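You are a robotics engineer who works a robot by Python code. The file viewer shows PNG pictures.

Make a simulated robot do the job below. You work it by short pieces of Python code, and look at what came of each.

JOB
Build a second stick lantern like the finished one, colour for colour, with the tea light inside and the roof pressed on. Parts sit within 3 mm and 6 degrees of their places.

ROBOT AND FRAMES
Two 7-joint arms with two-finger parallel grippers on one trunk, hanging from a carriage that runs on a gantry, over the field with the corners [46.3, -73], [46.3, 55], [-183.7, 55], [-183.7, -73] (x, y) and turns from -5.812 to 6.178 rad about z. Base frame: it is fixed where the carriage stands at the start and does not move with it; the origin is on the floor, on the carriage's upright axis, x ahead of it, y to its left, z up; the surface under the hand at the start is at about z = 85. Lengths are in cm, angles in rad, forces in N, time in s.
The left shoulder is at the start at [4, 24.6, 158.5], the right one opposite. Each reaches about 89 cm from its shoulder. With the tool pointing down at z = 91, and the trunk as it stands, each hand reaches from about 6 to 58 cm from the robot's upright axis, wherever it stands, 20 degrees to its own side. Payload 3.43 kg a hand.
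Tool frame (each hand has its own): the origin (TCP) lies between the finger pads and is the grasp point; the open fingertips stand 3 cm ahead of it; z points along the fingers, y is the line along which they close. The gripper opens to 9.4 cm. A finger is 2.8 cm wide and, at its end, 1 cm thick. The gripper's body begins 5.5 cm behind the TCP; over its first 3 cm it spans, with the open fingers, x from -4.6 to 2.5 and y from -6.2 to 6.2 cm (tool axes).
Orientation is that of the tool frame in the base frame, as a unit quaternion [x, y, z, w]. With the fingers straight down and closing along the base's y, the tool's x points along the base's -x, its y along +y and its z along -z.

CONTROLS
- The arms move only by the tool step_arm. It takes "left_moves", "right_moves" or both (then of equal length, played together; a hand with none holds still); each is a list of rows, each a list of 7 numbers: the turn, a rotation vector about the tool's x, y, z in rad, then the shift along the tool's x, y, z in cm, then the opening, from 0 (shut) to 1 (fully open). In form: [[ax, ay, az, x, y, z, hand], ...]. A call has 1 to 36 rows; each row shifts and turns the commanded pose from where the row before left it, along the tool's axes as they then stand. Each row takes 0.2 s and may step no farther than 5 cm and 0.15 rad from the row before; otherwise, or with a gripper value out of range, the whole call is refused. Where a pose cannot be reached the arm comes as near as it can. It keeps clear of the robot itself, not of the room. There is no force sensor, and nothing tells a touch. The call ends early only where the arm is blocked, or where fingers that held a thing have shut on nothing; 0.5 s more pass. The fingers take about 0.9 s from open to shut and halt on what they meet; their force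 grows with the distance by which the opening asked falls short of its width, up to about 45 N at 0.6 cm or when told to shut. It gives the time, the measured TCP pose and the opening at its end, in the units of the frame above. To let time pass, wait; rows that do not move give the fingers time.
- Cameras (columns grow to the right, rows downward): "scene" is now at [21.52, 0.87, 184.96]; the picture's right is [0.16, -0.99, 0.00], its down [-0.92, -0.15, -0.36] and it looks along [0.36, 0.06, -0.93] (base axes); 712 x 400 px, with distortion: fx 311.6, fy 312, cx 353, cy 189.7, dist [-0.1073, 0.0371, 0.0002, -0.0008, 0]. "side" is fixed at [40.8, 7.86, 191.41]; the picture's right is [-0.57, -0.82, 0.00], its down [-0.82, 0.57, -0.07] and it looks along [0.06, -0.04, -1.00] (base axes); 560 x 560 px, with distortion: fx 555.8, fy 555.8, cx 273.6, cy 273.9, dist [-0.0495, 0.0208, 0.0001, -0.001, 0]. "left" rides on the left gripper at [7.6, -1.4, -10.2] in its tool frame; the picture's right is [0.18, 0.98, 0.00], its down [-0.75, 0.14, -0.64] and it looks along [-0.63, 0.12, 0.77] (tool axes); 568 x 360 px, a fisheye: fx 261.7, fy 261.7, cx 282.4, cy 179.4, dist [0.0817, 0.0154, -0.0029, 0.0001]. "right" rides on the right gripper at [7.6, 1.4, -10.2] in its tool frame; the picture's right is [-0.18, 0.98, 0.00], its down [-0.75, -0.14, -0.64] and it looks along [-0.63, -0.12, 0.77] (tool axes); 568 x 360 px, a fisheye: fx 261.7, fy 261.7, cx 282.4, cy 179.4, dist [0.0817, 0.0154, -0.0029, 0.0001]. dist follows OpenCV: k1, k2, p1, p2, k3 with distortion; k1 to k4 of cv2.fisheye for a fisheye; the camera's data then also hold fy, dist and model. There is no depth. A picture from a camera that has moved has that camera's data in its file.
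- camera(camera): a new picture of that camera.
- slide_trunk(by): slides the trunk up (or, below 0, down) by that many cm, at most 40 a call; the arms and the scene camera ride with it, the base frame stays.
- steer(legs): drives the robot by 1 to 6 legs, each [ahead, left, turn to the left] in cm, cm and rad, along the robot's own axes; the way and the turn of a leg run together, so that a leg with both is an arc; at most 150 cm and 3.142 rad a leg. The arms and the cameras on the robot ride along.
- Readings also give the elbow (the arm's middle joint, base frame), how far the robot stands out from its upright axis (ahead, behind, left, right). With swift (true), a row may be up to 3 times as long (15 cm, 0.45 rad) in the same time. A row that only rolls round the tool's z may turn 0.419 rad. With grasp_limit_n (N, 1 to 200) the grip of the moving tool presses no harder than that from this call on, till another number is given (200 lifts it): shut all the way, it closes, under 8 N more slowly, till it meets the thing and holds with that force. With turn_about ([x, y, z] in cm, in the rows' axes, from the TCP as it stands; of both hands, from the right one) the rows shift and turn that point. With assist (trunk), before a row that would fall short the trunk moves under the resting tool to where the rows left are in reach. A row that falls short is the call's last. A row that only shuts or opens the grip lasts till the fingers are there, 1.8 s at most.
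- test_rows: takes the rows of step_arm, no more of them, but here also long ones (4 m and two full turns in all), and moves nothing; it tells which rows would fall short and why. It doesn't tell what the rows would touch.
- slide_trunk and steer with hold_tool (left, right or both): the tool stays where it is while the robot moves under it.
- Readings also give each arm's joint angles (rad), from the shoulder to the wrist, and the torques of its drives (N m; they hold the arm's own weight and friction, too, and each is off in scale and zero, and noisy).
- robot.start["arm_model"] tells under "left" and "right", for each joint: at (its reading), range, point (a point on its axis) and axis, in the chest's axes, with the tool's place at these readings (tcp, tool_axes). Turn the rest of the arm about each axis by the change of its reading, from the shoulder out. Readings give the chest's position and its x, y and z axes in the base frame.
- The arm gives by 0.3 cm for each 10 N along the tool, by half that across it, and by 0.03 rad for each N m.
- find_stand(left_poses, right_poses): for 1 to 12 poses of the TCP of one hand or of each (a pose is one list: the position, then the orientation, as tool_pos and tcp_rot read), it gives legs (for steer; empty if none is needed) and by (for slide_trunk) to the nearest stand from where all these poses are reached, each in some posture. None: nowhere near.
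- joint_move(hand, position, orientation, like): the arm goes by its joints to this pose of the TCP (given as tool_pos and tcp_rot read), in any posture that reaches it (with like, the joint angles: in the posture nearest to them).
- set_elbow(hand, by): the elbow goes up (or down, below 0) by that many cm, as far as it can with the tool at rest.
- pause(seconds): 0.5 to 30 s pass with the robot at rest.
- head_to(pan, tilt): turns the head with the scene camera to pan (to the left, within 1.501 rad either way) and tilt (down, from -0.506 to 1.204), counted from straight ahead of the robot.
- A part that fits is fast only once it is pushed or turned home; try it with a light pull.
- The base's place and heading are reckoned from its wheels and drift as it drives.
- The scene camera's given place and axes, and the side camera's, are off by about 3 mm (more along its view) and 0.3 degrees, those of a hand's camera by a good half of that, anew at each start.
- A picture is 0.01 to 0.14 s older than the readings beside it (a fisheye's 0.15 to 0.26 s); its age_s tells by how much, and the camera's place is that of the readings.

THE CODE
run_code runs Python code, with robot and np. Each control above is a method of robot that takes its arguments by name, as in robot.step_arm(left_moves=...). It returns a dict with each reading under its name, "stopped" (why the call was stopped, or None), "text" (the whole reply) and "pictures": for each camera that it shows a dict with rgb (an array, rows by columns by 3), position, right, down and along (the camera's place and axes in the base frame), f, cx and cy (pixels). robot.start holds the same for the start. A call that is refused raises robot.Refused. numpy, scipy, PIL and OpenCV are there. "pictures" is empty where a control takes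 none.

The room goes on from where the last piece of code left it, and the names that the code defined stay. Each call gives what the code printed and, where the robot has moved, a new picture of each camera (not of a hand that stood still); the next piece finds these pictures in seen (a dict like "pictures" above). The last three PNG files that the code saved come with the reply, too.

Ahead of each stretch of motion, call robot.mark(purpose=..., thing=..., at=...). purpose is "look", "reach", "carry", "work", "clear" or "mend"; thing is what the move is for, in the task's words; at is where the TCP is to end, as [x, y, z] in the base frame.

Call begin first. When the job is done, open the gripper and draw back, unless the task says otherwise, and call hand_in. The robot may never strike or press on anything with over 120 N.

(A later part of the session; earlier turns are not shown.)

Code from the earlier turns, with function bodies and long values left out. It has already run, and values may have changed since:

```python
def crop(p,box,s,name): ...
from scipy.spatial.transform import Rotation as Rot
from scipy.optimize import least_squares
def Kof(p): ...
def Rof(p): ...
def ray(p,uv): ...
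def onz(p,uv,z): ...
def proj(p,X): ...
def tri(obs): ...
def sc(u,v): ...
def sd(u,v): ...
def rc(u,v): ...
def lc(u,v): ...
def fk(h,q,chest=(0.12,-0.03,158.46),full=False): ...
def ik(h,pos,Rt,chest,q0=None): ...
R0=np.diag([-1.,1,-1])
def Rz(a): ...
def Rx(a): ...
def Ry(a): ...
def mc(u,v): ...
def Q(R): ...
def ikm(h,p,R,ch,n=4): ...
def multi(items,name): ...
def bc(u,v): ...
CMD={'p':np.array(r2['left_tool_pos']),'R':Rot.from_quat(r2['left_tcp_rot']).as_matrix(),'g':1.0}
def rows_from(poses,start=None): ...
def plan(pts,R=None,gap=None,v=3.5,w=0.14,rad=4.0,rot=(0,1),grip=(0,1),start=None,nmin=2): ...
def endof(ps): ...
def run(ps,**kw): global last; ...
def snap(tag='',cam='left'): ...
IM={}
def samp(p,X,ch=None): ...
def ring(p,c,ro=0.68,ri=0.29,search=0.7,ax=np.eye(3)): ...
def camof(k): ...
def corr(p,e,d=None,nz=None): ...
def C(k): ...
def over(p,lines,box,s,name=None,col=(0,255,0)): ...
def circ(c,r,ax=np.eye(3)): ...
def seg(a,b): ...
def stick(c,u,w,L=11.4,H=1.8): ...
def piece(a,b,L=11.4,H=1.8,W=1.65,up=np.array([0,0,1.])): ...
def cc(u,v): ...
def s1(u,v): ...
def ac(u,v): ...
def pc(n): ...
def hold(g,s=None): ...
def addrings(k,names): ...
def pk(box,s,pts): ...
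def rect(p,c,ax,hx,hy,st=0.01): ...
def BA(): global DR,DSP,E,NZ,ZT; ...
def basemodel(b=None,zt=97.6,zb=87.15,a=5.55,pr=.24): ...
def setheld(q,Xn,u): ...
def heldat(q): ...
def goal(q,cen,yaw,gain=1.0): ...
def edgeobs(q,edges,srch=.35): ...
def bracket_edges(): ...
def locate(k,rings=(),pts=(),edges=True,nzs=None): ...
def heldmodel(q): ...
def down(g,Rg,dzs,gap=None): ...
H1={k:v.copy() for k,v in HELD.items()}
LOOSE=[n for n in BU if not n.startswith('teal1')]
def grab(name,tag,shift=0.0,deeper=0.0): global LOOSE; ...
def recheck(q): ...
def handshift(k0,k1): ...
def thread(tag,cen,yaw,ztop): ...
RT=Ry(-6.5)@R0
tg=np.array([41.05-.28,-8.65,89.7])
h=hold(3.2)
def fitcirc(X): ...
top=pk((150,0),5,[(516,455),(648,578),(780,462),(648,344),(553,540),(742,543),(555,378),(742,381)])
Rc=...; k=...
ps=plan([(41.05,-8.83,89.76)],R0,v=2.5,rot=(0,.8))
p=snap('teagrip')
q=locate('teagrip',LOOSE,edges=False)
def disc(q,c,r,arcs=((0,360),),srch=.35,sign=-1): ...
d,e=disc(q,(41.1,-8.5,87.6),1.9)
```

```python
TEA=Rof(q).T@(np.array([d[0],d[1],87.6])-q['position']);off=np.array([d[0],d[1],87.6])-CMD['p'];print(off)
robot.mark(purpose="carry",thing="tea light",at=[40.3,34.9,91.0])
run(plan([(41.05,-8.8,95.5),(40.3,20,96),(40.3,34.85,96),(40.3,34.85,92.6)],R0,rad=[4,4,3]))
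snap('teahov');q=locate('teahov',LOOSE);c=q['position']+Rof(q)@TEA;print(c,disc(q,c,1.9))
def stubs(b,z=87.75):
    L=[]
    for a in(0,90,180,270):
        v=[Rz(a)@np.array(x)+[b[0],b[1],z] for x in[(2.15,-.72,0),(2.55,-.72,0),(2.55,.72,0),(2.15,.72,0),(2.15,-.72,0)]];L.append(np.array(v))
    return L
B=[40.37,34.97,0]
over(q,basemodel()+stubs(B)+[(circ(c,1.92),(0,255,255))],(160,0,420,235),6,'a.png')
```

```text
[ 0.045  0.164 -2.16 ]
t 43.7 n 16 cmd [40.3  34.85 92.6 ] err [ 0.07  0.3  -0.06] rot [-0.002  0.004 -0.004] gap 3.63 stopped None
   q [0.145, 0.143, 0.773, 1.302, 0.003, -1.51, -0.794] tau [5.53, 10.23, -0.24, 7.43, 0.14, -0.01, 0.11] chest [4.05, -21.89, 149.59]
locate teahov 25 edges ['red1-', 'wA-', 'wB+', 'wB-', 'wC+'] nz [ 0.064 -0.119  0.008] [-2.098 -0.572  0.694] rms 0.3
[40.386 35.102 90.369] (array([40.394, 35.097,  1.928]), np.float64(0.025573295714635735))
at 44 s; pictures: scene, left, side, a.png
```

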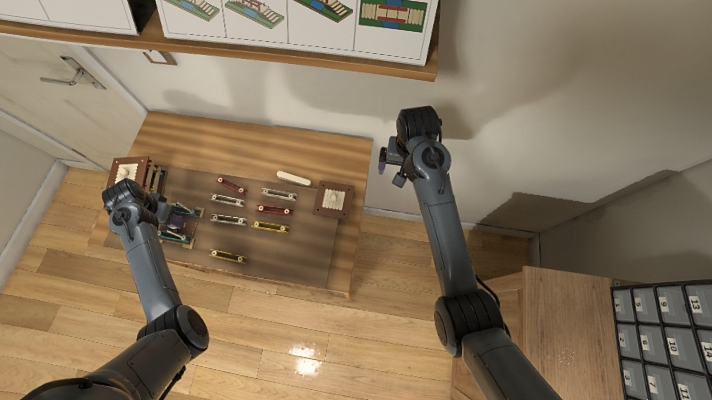

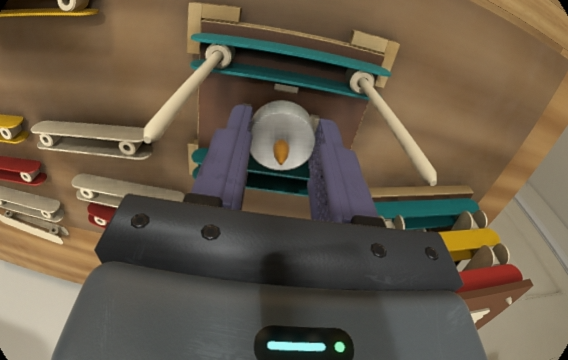

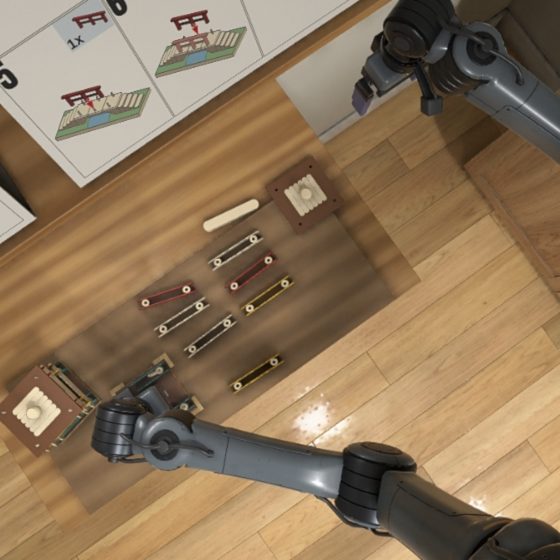

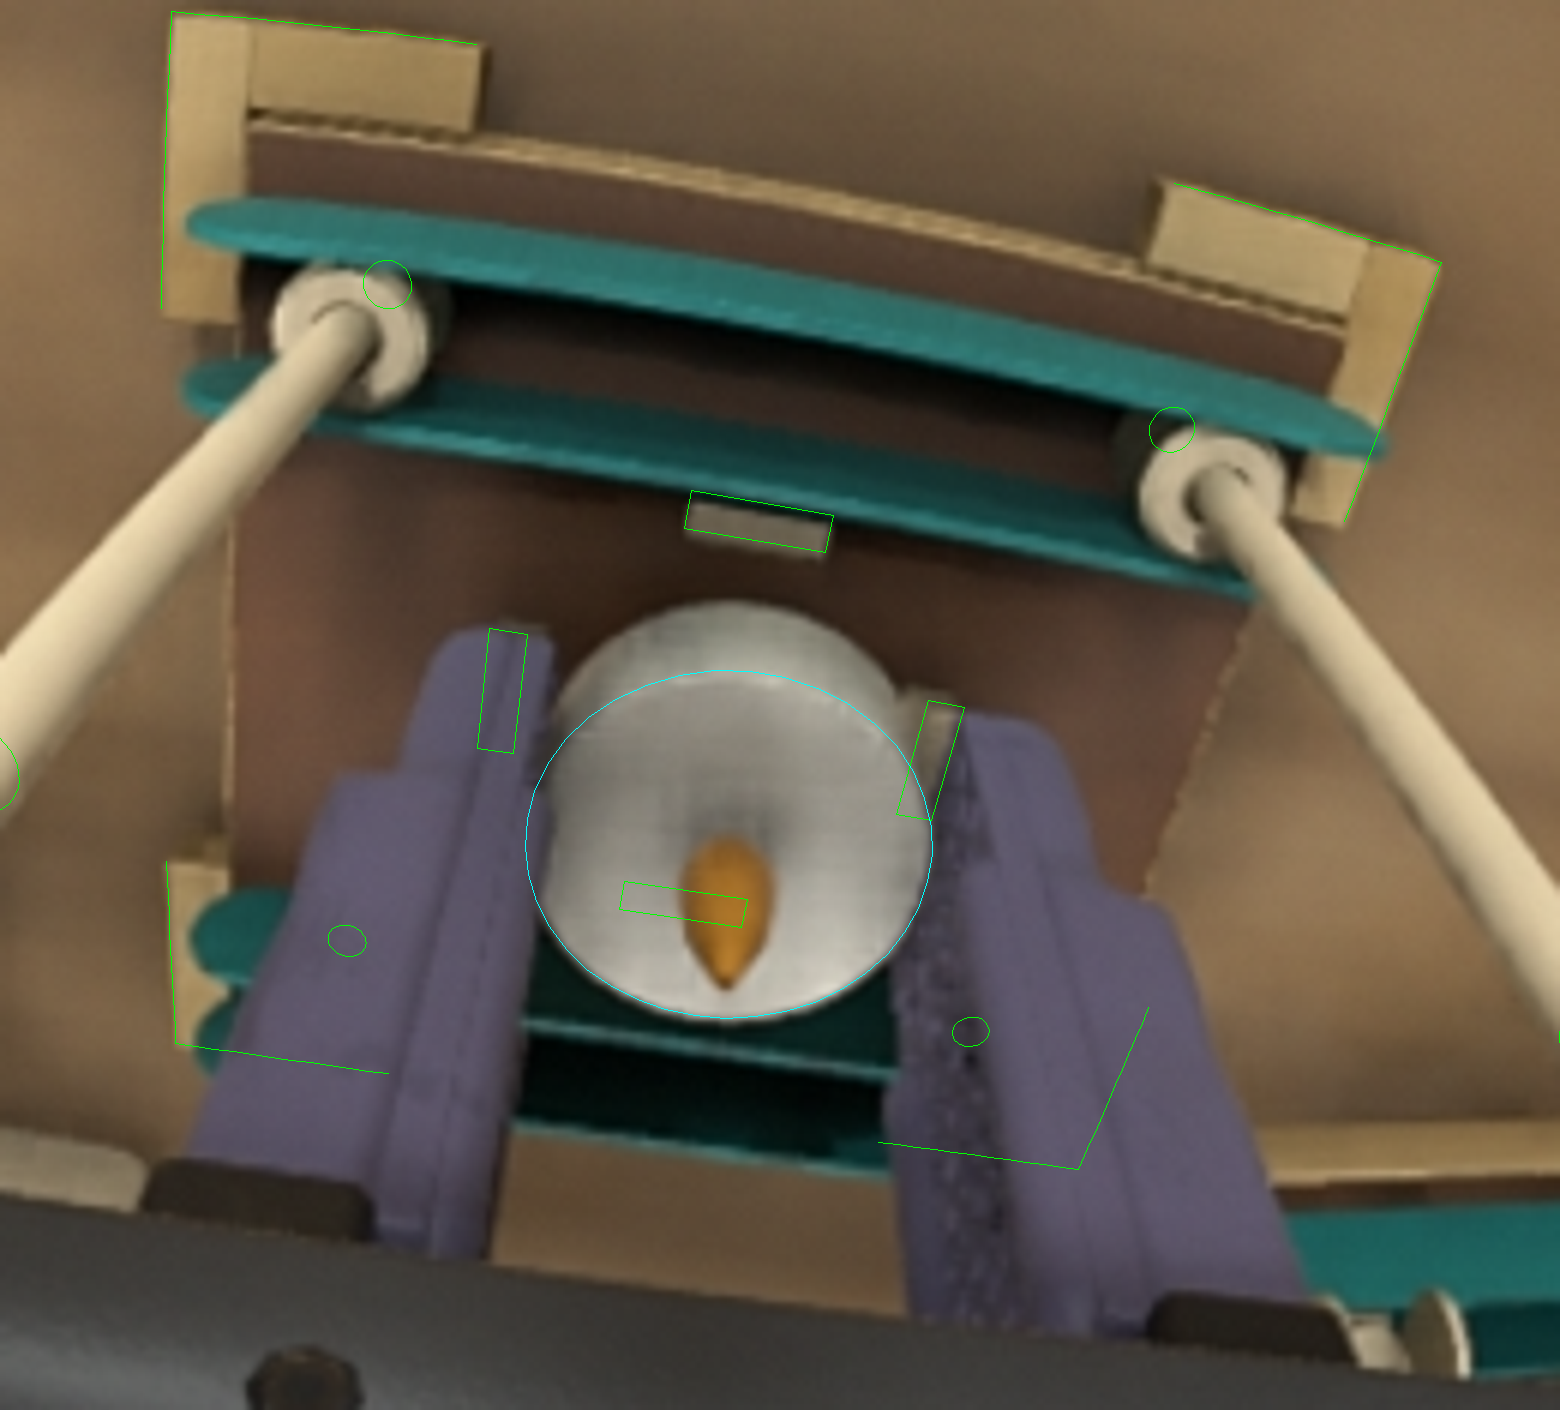

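```python
run(down(CMD['p']+[-.01,-.11,0],R0,[.3,.7,1.1,1.45,1.62]))
snap('teadown');q=locate('teadown',LOOSE);c=q['position']+Rof(q)@TEA;print(c,disc(q,c,1.9))
over(q,basemodel()+stubs(B)+[(circ(c,1.92),(0,255,255))],(160,0,420,235),5,'a.png')
```

```text
t 44.9 n 5 cmd [40.29 34.74 90.98] err [-0.15  0.13  0.01] rot [ 0.     0.002 -0.004] gap 3.63 stopped None
   q [0.147, 0.145, 0.77, 1.26, 0.003, -1.468, -0.791] tau [5.88, 11.2, -0.18, 7.4, -0.04, -0.11, 0.0] chest [4.05, -21.89, 149.59]
locate teadown 26 edges ['red1-', 'wA-', 'wB-', 'wC+'] nz [ 0.134 -0.078  0.223] [-0.672 -1.548  0.468] rms 0.36
[40.409 34.903 88.923] (array([40.437, 34.906,  1.916]), np.float64(0.016671015880036277))
at 45 s; pictures: scene, left, side, a.png
```

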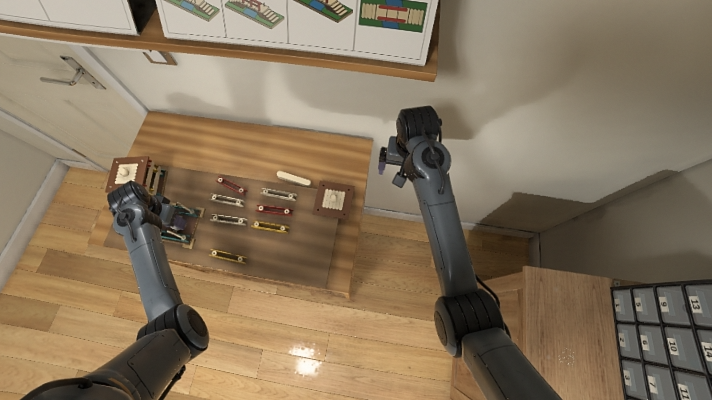

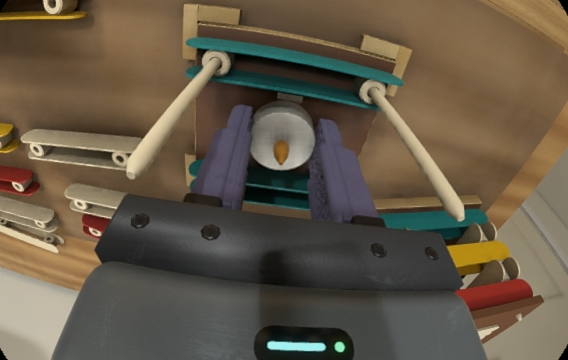

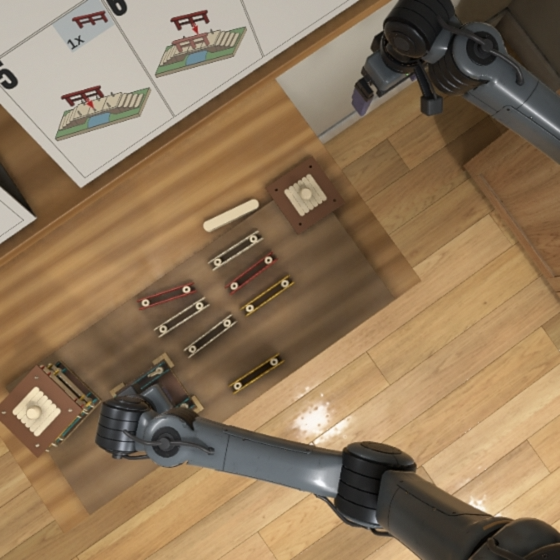

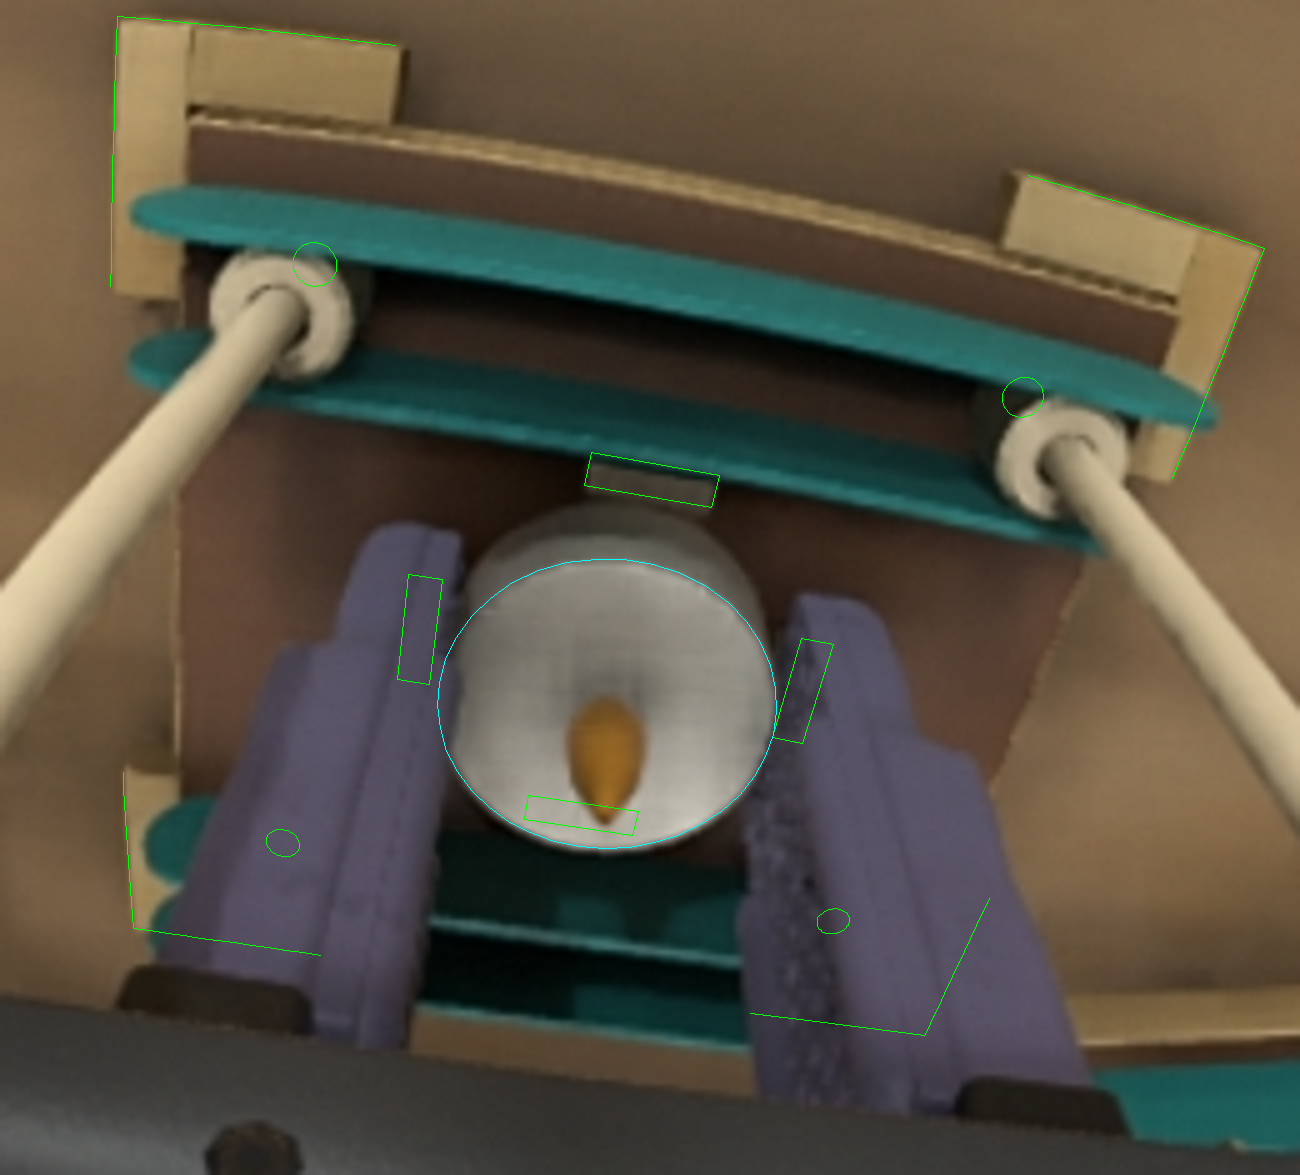

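```python
def nextpiece(name,tag,thing_old,thing,open_to=3.2,rot=(.35,1),via=None,R=None):
    c,yaw,u=pc(name);tg=c-1.17*u+[.08,0,0];tg[2]=89.6;p0=CMD['p'].copy();top=np.array([p0[0],p0[1],102.2])
    robot.mark(purpose="clear",thing=thing_old,at=top.round(1).tolist())
    run(hold(open_to));snap(tag+'_prevrel')
    d=tg-top;f=np.clip((26.0-top[1])/d[1],.2,.85);mid=top+f*d;mid[2]=102.0
    pts=[top,mid,tg+[0,0,9.5],tg+[0,0,4.5]] if np.linalg.norm((tg-mid)[:2])>7 else [top,tg+[0,0,12.6],tg+[0,0,4.5]]
    ps=plan(pts,Rz(yaw)@R0,gap=3.6,rad=[2.0,4,4],rot=rot,grip=(.45,.7))
    t=robot.test_rows(left_moves=rows_from(ps))['text'];print(t);assert 'every row' in t
    k=next(i for i,x in enumerate(ps) if x[0][2]>101.0)+1
    run(ps[:k]);snap(tag+'_prevtop')
    robot.mark(purpose="reach",thing=thing,at=tg.round(1).tolist())
    run(ps[k:]);snap(tag+'pre')
nextpiece('wB','w1','tea light','first pale wall piece',open_to=4.8,rot=(.12,1))
multi([(IM['teadown'],(220,60,350,190),5),(IM['w1_prevrel'],(220,60,350,190),5)],'a.png')
p=snap('sideT','side');crop(p,(100,345,210,455),9,'b.png')
```

```text
t 45.6 n 1 cmd [40.29 34.74 90.98] err [-0.14  0.14  0.01] rot [ 0.     0.002 -0.004] gap 4.85 stopped None
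   q [0.147, 0.145, 0.77, 1.26, 0.003, -1.468, -0.791] tau [5.52, 11.34, -0.19, 7.24, -0.02, -0.04, 0.07] chest [4.05, -21.89, 149.59]
left hand would fall short: row 7, 8, 9, 10, 11, 12 (row 7: the arm would meet the robot's body; short by 2.3 cm and 0.14 rad; another posture of the arm reaches the last pose; with assist the robot looks for a place from which the rows are in reach)
Traceback (most recent call last):
  File "code32", line 14, in <module>
    nextpiece('wB','w1','tea light','first pale wall piece',open_to=4.8,rot=(.12,1))
    ~~~~~~~~~^^^^^^^^^^^^^^^^^^^^^^^^^^^^^^^^^^^^^^^^^^^^^^^^^^^^^^^^^^^^^^^^^^^^^^^
  File "code32", line 9, in nextpiece
    t=robot.test_rows(left_moves=rows_from(ps))['text'];print(t);assert 'every row' in t
                                                                        ^^^^^^^^^^^^^^^^
AssertionError
at 46 s; pictures: scene, left, side
```

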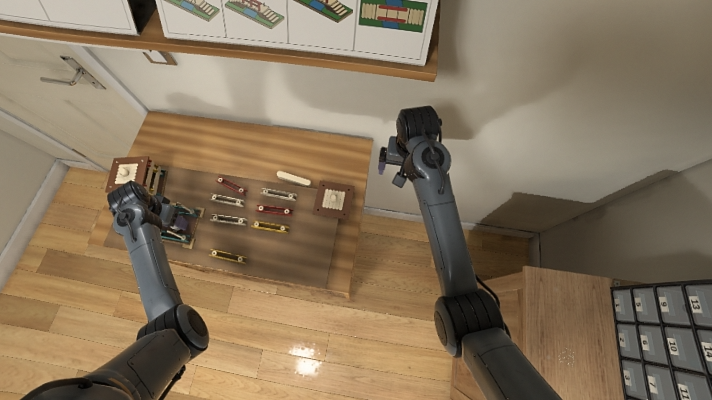

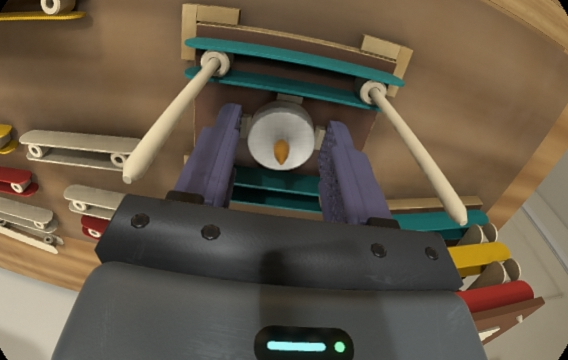

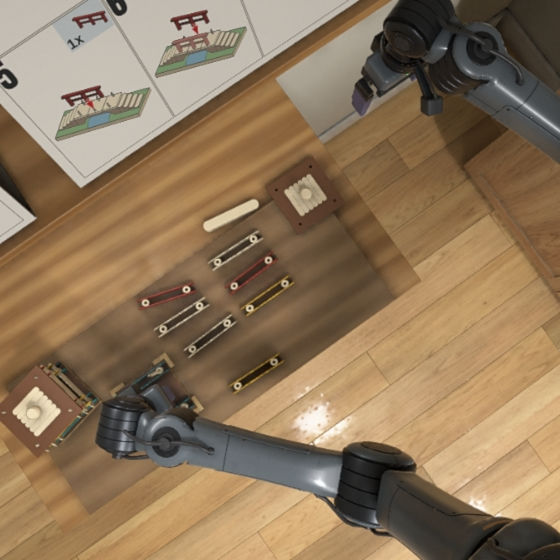

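```python
c,yaw,u=pc('wB');tg=c-1.17*u+[.08,0,0];tg[2]=89.6
ps=plan([(40.3,34.75,97.0),(40.5,25.5,97.0),tg+[0,0,4.5]],Rz(yaw)@R0,gap=3.6,rad=[2.0,3],rot=(.22,1),grip=(.2,.6))
for x in ps: print(x[0],round(np.degrees(np.arctan2(-x[1][1,0],-x[1][0,0]))),round(x[2]*9.4,1))
t=robot.test_rows(left_moves=rows_from(ps))['text'];print(t);assert 'every row' in t
run(ps[:3])
robot.mark(purpose="reach",thing="first pale wall piece",at=tg.round(1).tolist())
run(ps[3:]);snap('w1pre')
multi([(IM['teadown'],(220,60,350,190),5),(IM['w1_prevrel'],(220,60,350,190),5)],'a.png')
p=snap('sideT','side');crop(p,(100,345,210,455),9,'b.png')
```

```text
[40.291 34.741 91.569] 0 4.8
[40.293 34.743 92.894] 0 4.8
[40.296 34.746 94.367] 0 4.8
[40.3   34.635 95.829] 0 4.8
[40.323 33.666 96.858] 7 4.6
[40.355 32.209 97.   ] 15 4.4
[40.387 30.737 97.   ] 22 4.2
[40.419 29.265 97.   ] 30 4.0
[40.472 27.793 96.984] 38 3.8
[40.674 26.342 96.854] 45 3.6
[41.059 24.948 96.585] 53 3.6
[41.617 23.648 96.185] 61 3.6
[42.302 22.444 95.686] 68 3.6
[43.003 21.254 95.174] 76 3.6
[43.705 20.065 94.663] 84 3.6
[44.266 19.113 94.253] 90 3.6
[44.476 18.756 94.1  ] 92 3.6
every row is in reach
t 46.7 n 3 cmd [40.296 34.746 94.367] err [0.204 0.194 0.163] rot [ 0.     0.002 -0.004] gap 4.85 stopped None
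   q [0.136, 0.134, 0.766, 1.375, 0.002, -1.569, -0.785] tau [5.66, 11.46, -0.23, 6.95, 0.01, 0.11, 0.06] chest [4.05, -21.89, 149.58]
t 49.8 n 14 cmd [44.476 18.756 94.1  ] err [-0.176  0.044  0.04 ] rot [0.001 0.001 0.002] gap 3.66 stopped None
   q [0.091, 0.033, 0.243, 1.48, 0.944, -1.583, 0.417] tau [6.3, 3.97, 0.24, 6.94, -0.02, -0.09, 0.02] chest [4.05, -21.89, 149.53]
at 50 s; pictures: scene, left, side, a.png, b.png
```

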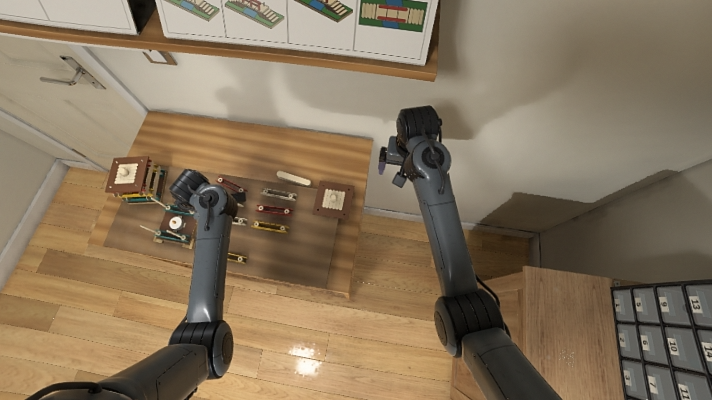

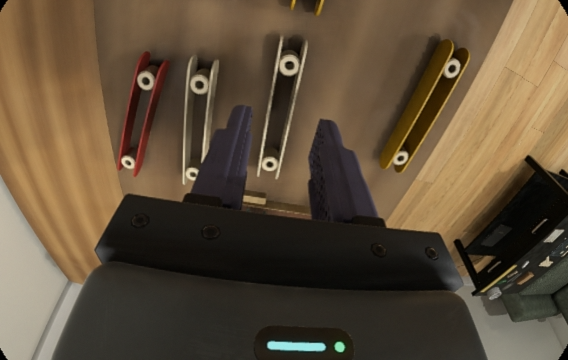

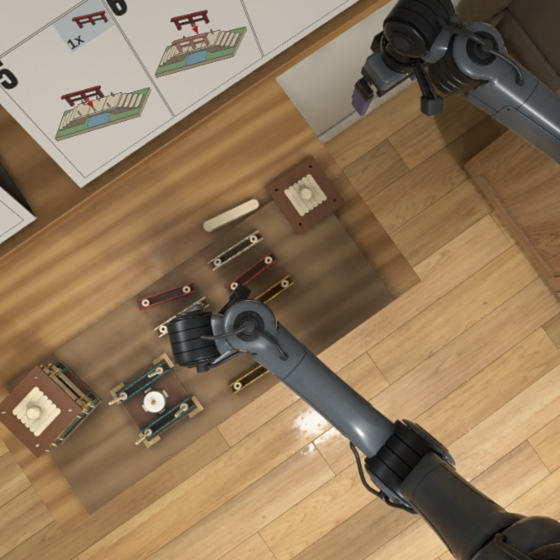

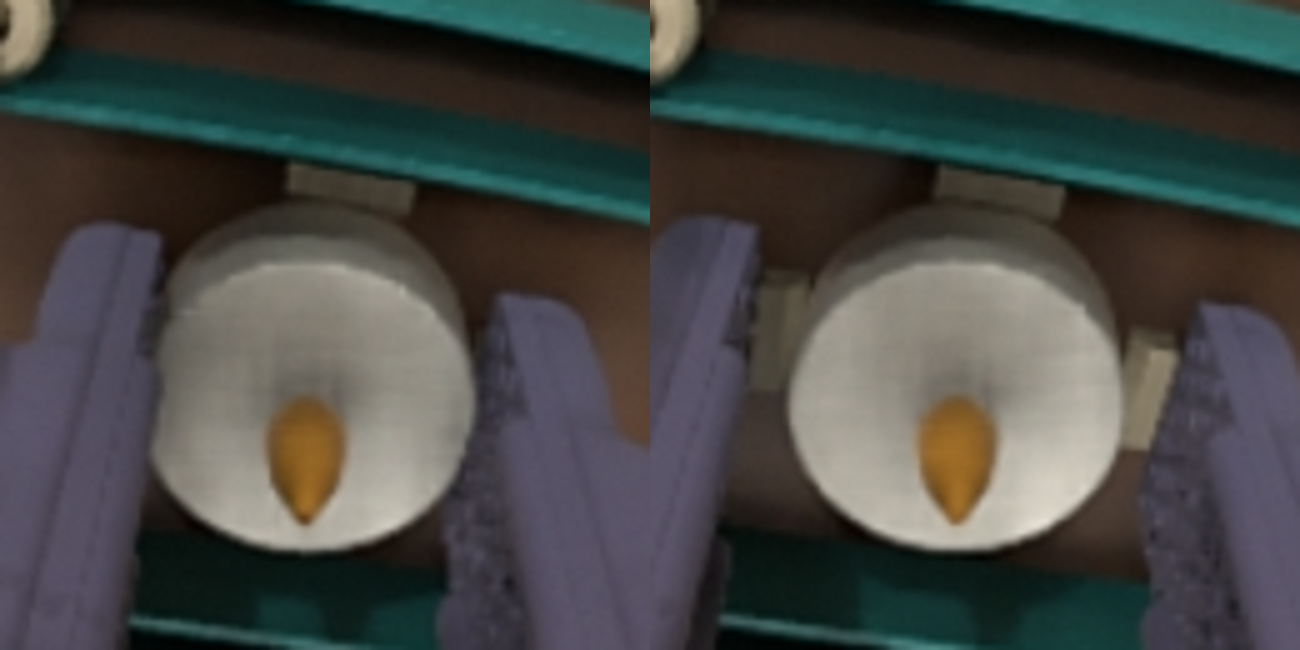

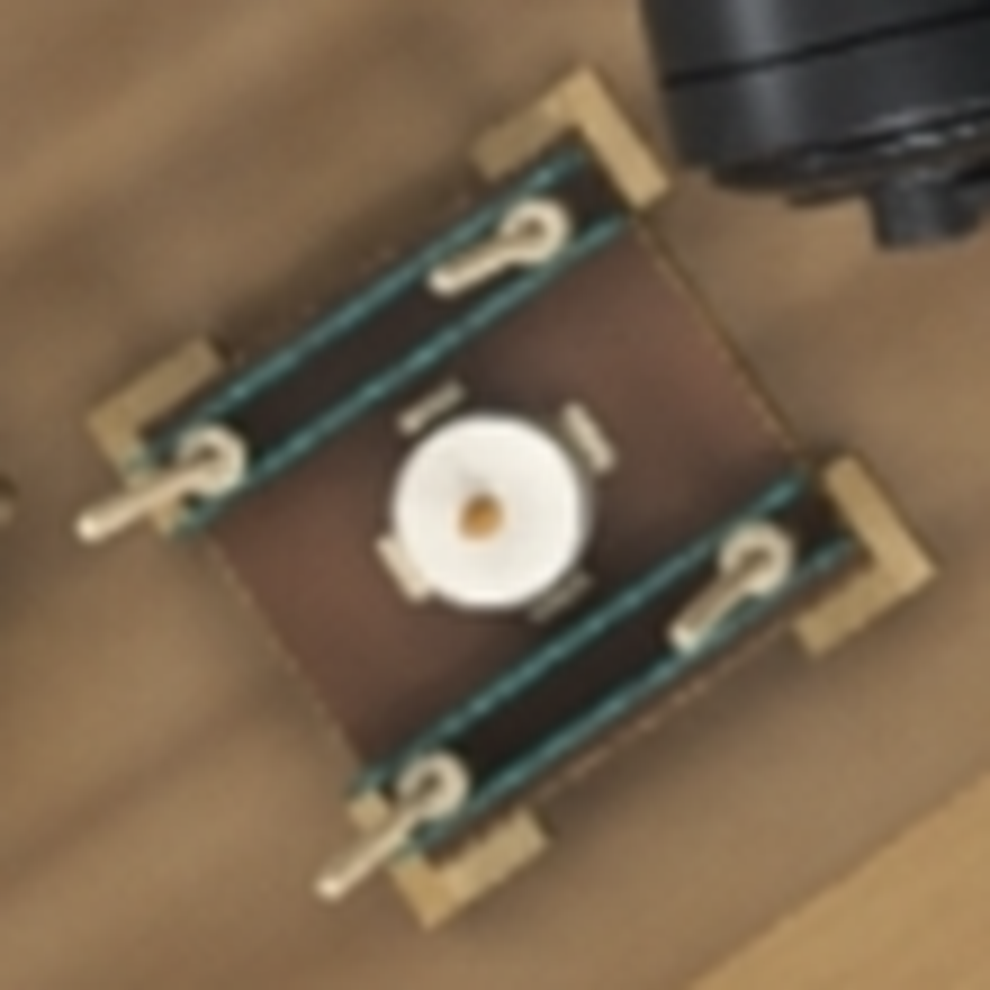

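```python
def clearance(ps,held=True):
    """least distance of fingers (and a held piece) from the posts, along a path"""
    best=9;prev=(CMD['p'],CMD['R'],CMD['g'])
    for cur in ps:
        for t in np.linspace(0,1,5):
            p=prev[0]+(cur[0]-prev[0])*t;R=prev[1]@Rot.from_rotvec(t*Rot.from_matrix(prev[1].T@cur[1]).as_rotvec()).as_matrix();g=max(cur[2]*9.4,1.7)/2
            L=[(x,s*y,z) for x in(-1.4,0,1.4) for y in(g,g+1.3) for s in(1,-1) for z in(3,1,-1,-3)]
            if held: L+=[(x,y,3.6) for x in np.linspace(-6.8,4.6,24) for y in(-.85,0,.85)]
            X=p+np.array(L)@R.T
            for sx in(4,-4):
                for sy in(4,-4):
                    best=min(best,np.hypot(np.maximum(np.hypot(X[:,0]-B[0]-sx,X[:,1]-B[1]-sy)-.25,0),np.maximum(X[:,2]-97.6,0)).min())
        prev=cur
    return round(float(best),2)
def tryplans(cands):
    for ps in cands:
        t=robot.test_rows(left_moves=rows_from(ps))['text'];print(len(ps),t)
        if 'every row' in t: return ps
    raise RuntimeError('no plan')
def showhov(tag,cen,yaw):
    snap(tag+'hov');q=locate(tag+'hov',LOOSE);goal(q,np.array([*cen,100.0]),yaw);recheck(q)
    u=proj(q,[B[0],B[1],92])[0];x0=int(u-125);over(q,basemodel()+heldmodel(q),(x0,0,x0+250,235),6,'a.png')
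grab('wB','w1')
robot.mark(purpose="carry",thing="first pale wall piece",at=[39.2,38.8,92.7])
B=[40.37,34.96,0];cen=(40.37,38.96)
g,Rg=goal(C('w1grip'),np.array([*cen,100.0]),0);print(g)
g=np.array([cen[0]-1.15,cen[1]-.2,g[2]]);p0=CMD['p']
ps=tryplans([plan([p0+[0,0,5],(42.5,22,102.4),(g[0],g[1]-2.5,102.4),g],Rg,rad=[2.5,4,2],rot=(.07,e)) for e in(.6,.5,.4,.33)])
print('clear',clearance(ps));assert clearance(ps)>.45
run(ps);showhov('w1',cen,0)
```

```text
locate w1pre 0 edges ['red1+', 'red1-', 'wA-', 'wB+', 'wB-', 'yel1+', 'yel1-'] nz [-0.232  0.148 -0.031] [ 1.888  3.377 -4.237] rms 0.38
seen vs map [ 0.012 -0.004  0.   ] [ 0.008 -0.014  0.   ]
held centre [44.263 20.143 92.321] off [-0.092  0.217  4.573] yaw off -0.14 pitch 0.05
grip at [44.572 18.539 89.527]
t 52.8 n 4 cmd [44.572 18.539 89.6  ] err [-0.022  0.241 -0.03 ] rot [ 0.001  0.001 -0.   ] gap 1.64 stopped None
   q [0.157, -0.073, 0.41, 1.335, 0.833, -1.396, 0.382] tau [6.95, 3.23, -1.75, 6.79, -0.01, -0.08, 0.01] chest [4.05, -21.89, 149.52]
locate w1grip 0 edges ['red1+', 'red1-', 'wA-', 'yel1+', 'yel1-'] nz [-0.144  0.095 -0.117] [-0.008  1.062  1.14 ] rms 0.41
near ring [ 0.079 -0.017  0.   ] [292.362  95.732] [0.636 0.291 0.07 ] 0.7181524038314819
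{'n': array([ 0.487, -4.09 , 12.461]), 'u': array([-0.185,  0.752,  0.633]), 'uv': array([292.362,  95.732])}
held centre [44.432 19.907 87.74 ] off [  4.062 -19.053 -12.26 ] yaw off 92.03 pitch -0.11
[ 38.999  38.868 101.86 ]
24 every row is in reach
clear 0.66
t 60.4 n 24 cmd [ 39.22  38.76 101.86] err [0.11 0.22 0.14] rot [ 0.002  0.002 -0.002] gap 1.64 stopped None
   q [1.117, 0.159, 1.714, 1.265, 1.367, -0.405, -2.986] tau [10.14, 5.87, -6.44, 2.48, -0.09, -0.09, 0.09] chest [4.07, -21.9, 149.67]
locate w1hov 31 edges ['red1+', 'wA+', 'wA-', 'wC+', 'red2+', 'yel2+'] nz [ 0.107 -0.11   0.019] [-1.715 -1.226  0.389] rms 0.39
held centre [ 40.302  38.955 100.101] off [-0.068 -0.005  0.101] yaw off -0.01 pitch -0.17
ring moved in hand [-0.034 -0.022  0.   ] [-0.301 -0.708] [0.648 0.283 0.064]
far ring [0.126 0.532 0.   ] [-25.452   0.423   0.113] 0.4547264277935028
at 60 s; pictures: scene, left, side, a.png
```

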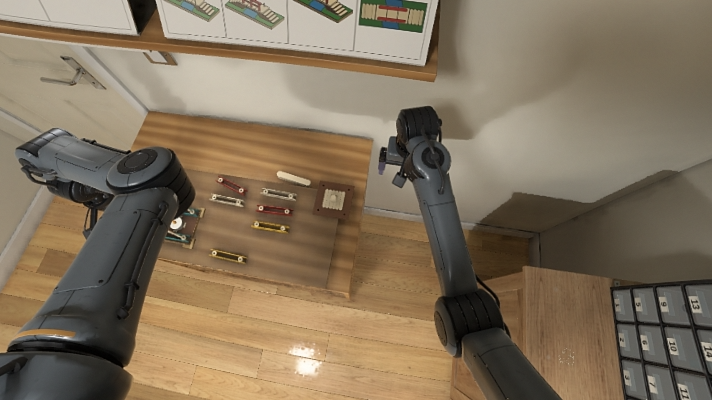

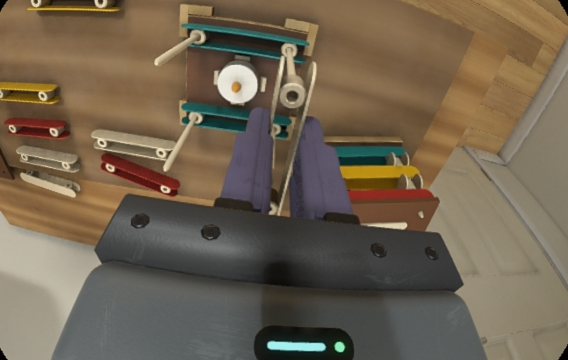

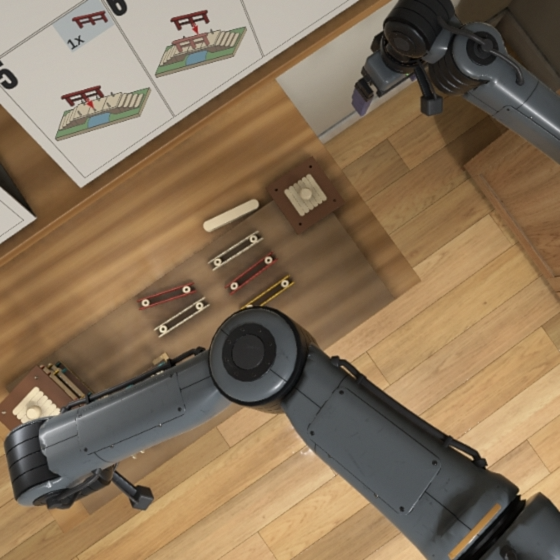

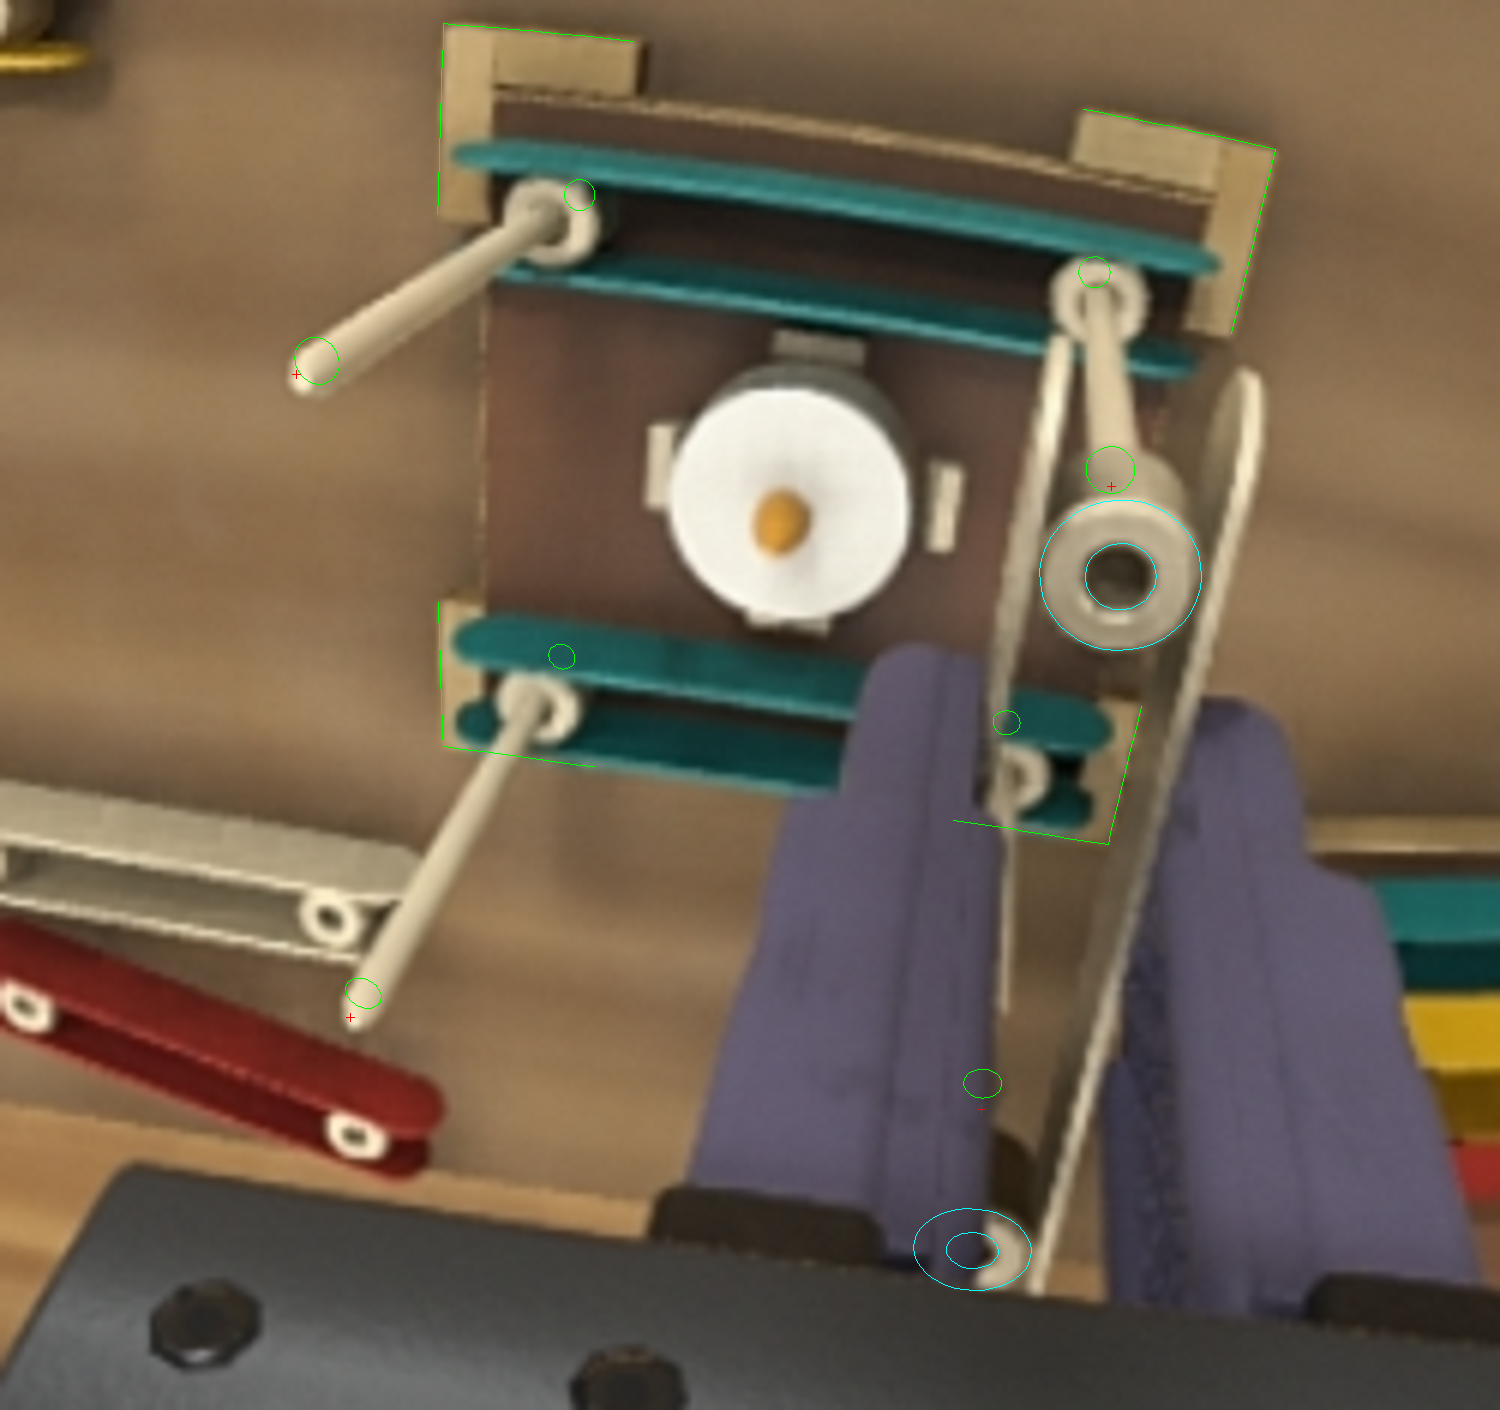

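```python
print(last['left_elbow'])
t=robot.test_rows(left_moves=rows_from(down(CMD['p']+[.1,0,0],CMD['R'],np.arange(1,10.))))['text'];print(t);assert 'every row' in t
ok=thread('w1',(40.41,38.97),0,90.72)
def showdown(k):
    q=C(k);u=proj(q,[B[0],B[1],90])[0];x0=int(np.clip(u-180,0,208));over(q,basemodel()+heldmodel(q),(x0,0,x0+360,235),4,'a.png')
showdown('w1down' if ok else 'w1in')
```

```text
[37.34, 11.11, 134.8]
every row is in reach
held centre [ 40.302  38.955 100.101] off [-0.108 -0.015  0.101] yaw off -0.01 pitch -0.17
t 61.9 n 6 cmd [39.328 38.775 99.559] err [-0.088  0.225  0.111] rot [ 0.002  0.002 -0.002] gap 1.64 stopped None
   q [1.084, 0.168, 1.742, 1.206, 1.314, -0.415, -2.932] tau [10.34, 5.92, -6.17, 2.39, -0.01, -0.27, 0.09] chest [4.06, -21.9, 149.67]
locate w1in 25 edges [] nz [-0.039 -0.065  0.023] [-1.428  0.855  0.134] rms 0.24
held centre [40.441 38.967 97.927] off [ 0.031 -0.003  0.127] yaw off -0.04 pitch -0.3
shift in hand [(0, 0, 0.97), (0, 0, 1.0)]
t 63.7 n 7 cmd [39.328 38.775 92.479] err [-0.208  0.115  0.261] rot [0.002 0.    0.   ] gap 1.64 stopped None
   q [0.976, 0.222, 1.826, 0.983, 1.147, -0.417, -2.759] tau [10.15, 7.52, -5.34, 2.37, -0.07, -0.02, 0.05] chest [4.07, -21.9, 149.68]
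locate w1down 23 edges [] nz [ 0.232 -0.074  0.055] [-1.269 -3.013  0.524] rms 0.35
held centre [40.423 39.006 90.96 ] off [0.013 0.036 0.24 ] yaw off 0.01 pitch 0.04
at 64 s; pictures: scene, left, side, a.png
```

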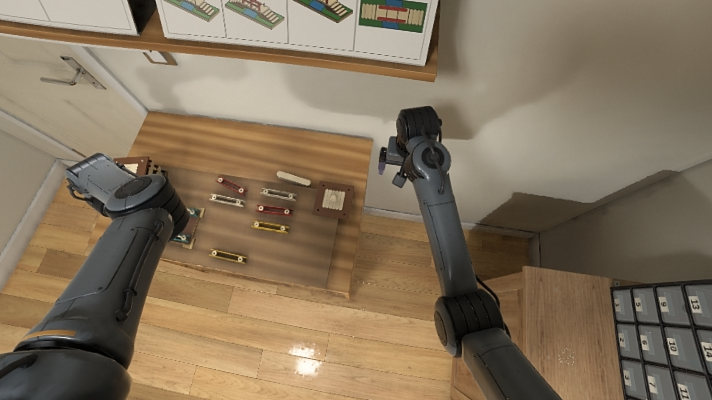

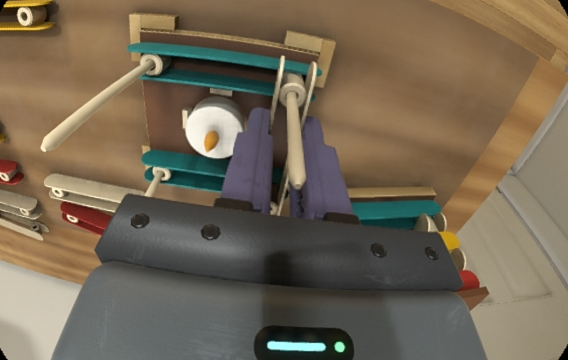

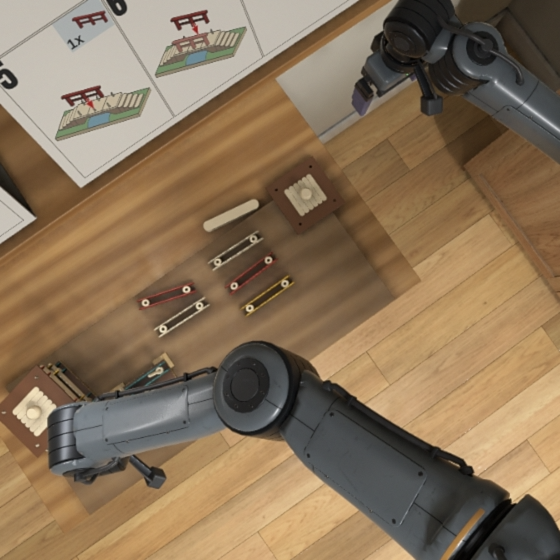

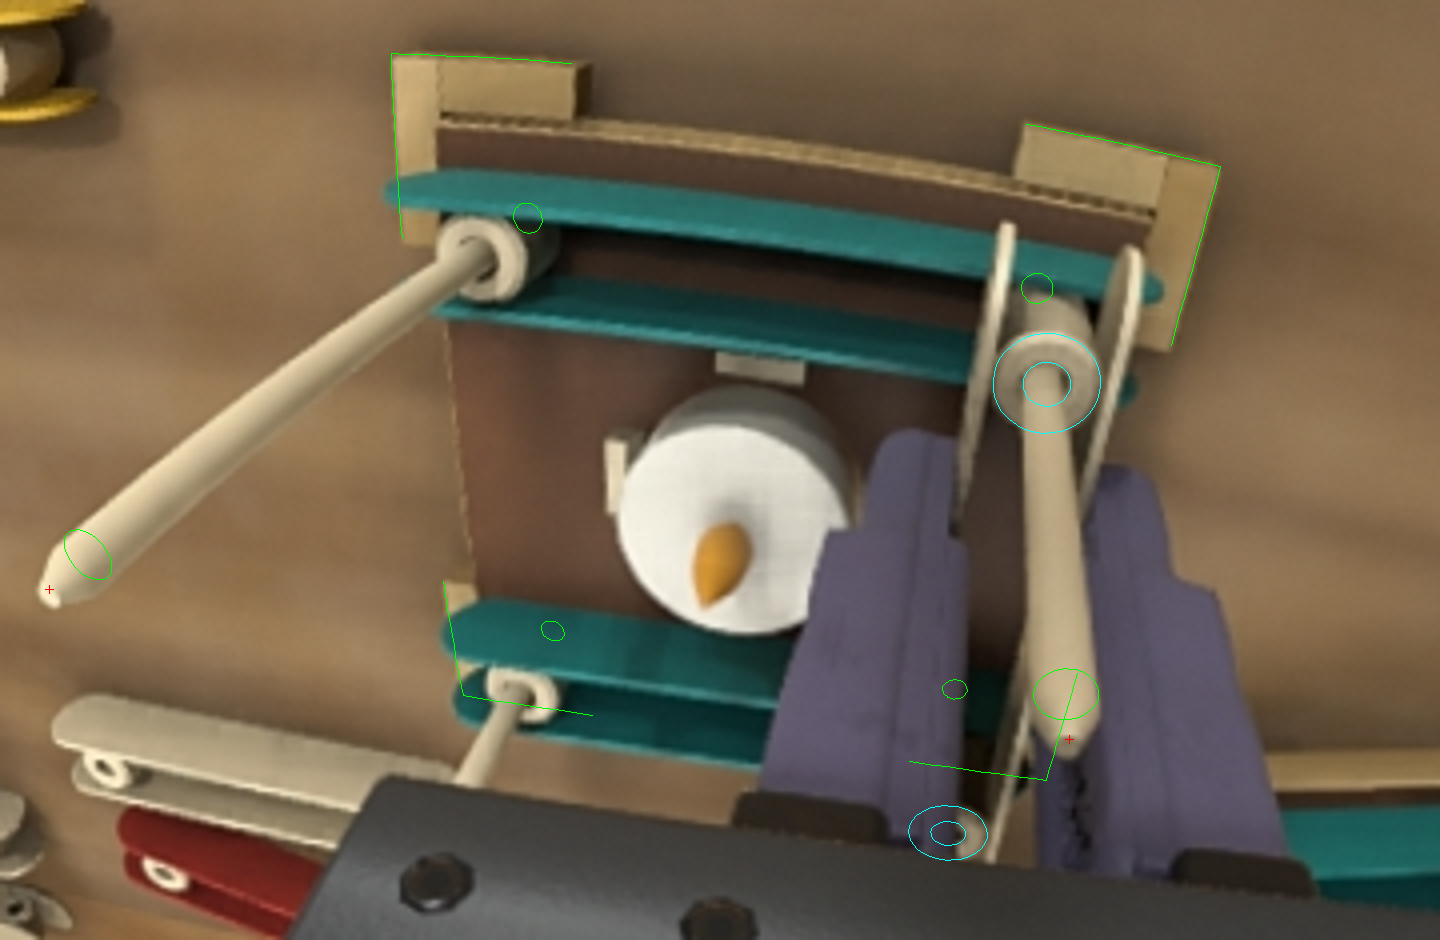

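```python
def nextpiece(name,tag,thing_old,thing,open_to=3.2,rots=((.35,1),(.5,1),(.65,1))):
    c,yaw,u=pc(name);tg=c-1.2*u+[.1,0,0];tg[2]=89.6;p0=CMD['p'].copy();top=np.array([p0[0],p0[1],102.0])
    h=hold(open_to);d=tg-top;f=np.clip((26.0-top[1])/d[1],.2,.85);mid=top+f*d;mid[2]=101.8
    pts=[top,mid,tg+[0,0,9.5],tg+[0,0,4.5]] if np.linalg.norm((tg-mid)[:2])>9 else [top,tg+[0,0,12.4],tg+[0,0,4.5]]
    ps=tryplans([plan(pts,Rz(yaw)@R0,gap=3.6,rad=[2.0,4,4],rot=r,grip=(.45,.7),start=endof(h)) for r in rots])
    cl=clearance(ps,False);print('clear',cl);assert cl>.6
    robot.mark(purpose="clear",thing=thing_old,at=top.round(1).tolist())
    run(h);snap(tag+'_prevrel')
    k=next(i for i,x in enumerate(ps) if x[0][2]>100.8)+1
    run(ps[:k]);snap(tag+'_prevtop')
    robot.mark(purpose="reach",thing=thing,at=tg.round(1).tolist())
    run(ps[k:]);snap(tag+'pre');print('elbow',last['left_elbow'])
nextpiece('wA','w2','first pale wall piece','second pale wall piece')
multi([(IM['w1down'],(240,40,350,140),4),(IM['w2_prevrel'],(240,40,350,140),4),(IM['w2_prevtop'],(150,0,350,180),4)],'a.png')
```

```text
19 every row is in reach
clear 1.4
t 64.4 n 1 cmd [39.328 38.775 92.479] err [-0.208  0.115  0.251] rot [0.002 0.    0.   ] gap 3.23 stopped None
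   q [0.976, 0.222, 1.826, 0.983, 1.147, -0.417, -2.759] tau [9.44, 8.26, -5.64, 2.22, 0.02, 0.03, 0.05] chest [4.07, -21.9, 149.67]
t 65.9 n 5 cmd [ 39.506  38.489 101.299] err [0.154 0.061 0.181] rot [ 0.002  0.    -0.002] gap 3.23 stopped None
   q [1.107, 0.147, 1.709, 1.26, 1.361, -0.417, -2.965] tau [10.36, 5.93, -6.48, 2.0, 0.14, 0.09, 0.1] chest [3.98, -21.96, 149.59]
t 69.2 n 14 cmd [50.309 21.121 94.1  ] err [0.031 0.239 0.3  ] rot [-0.003  0.     0.003] gap 3.55 stopped None
   q [1.246, -0.147, 2.049, 1.206, 0.974, -0.126, -1.136] tau [12.54, 0.81, -5.99, 0.75, 0.05, -0.17, 0.0] chest [3.99, -21.96, 149.62]
elbow [39.77, 0.75, 137.38]
at 69 s; pictures: scene, left, side, a.png
```

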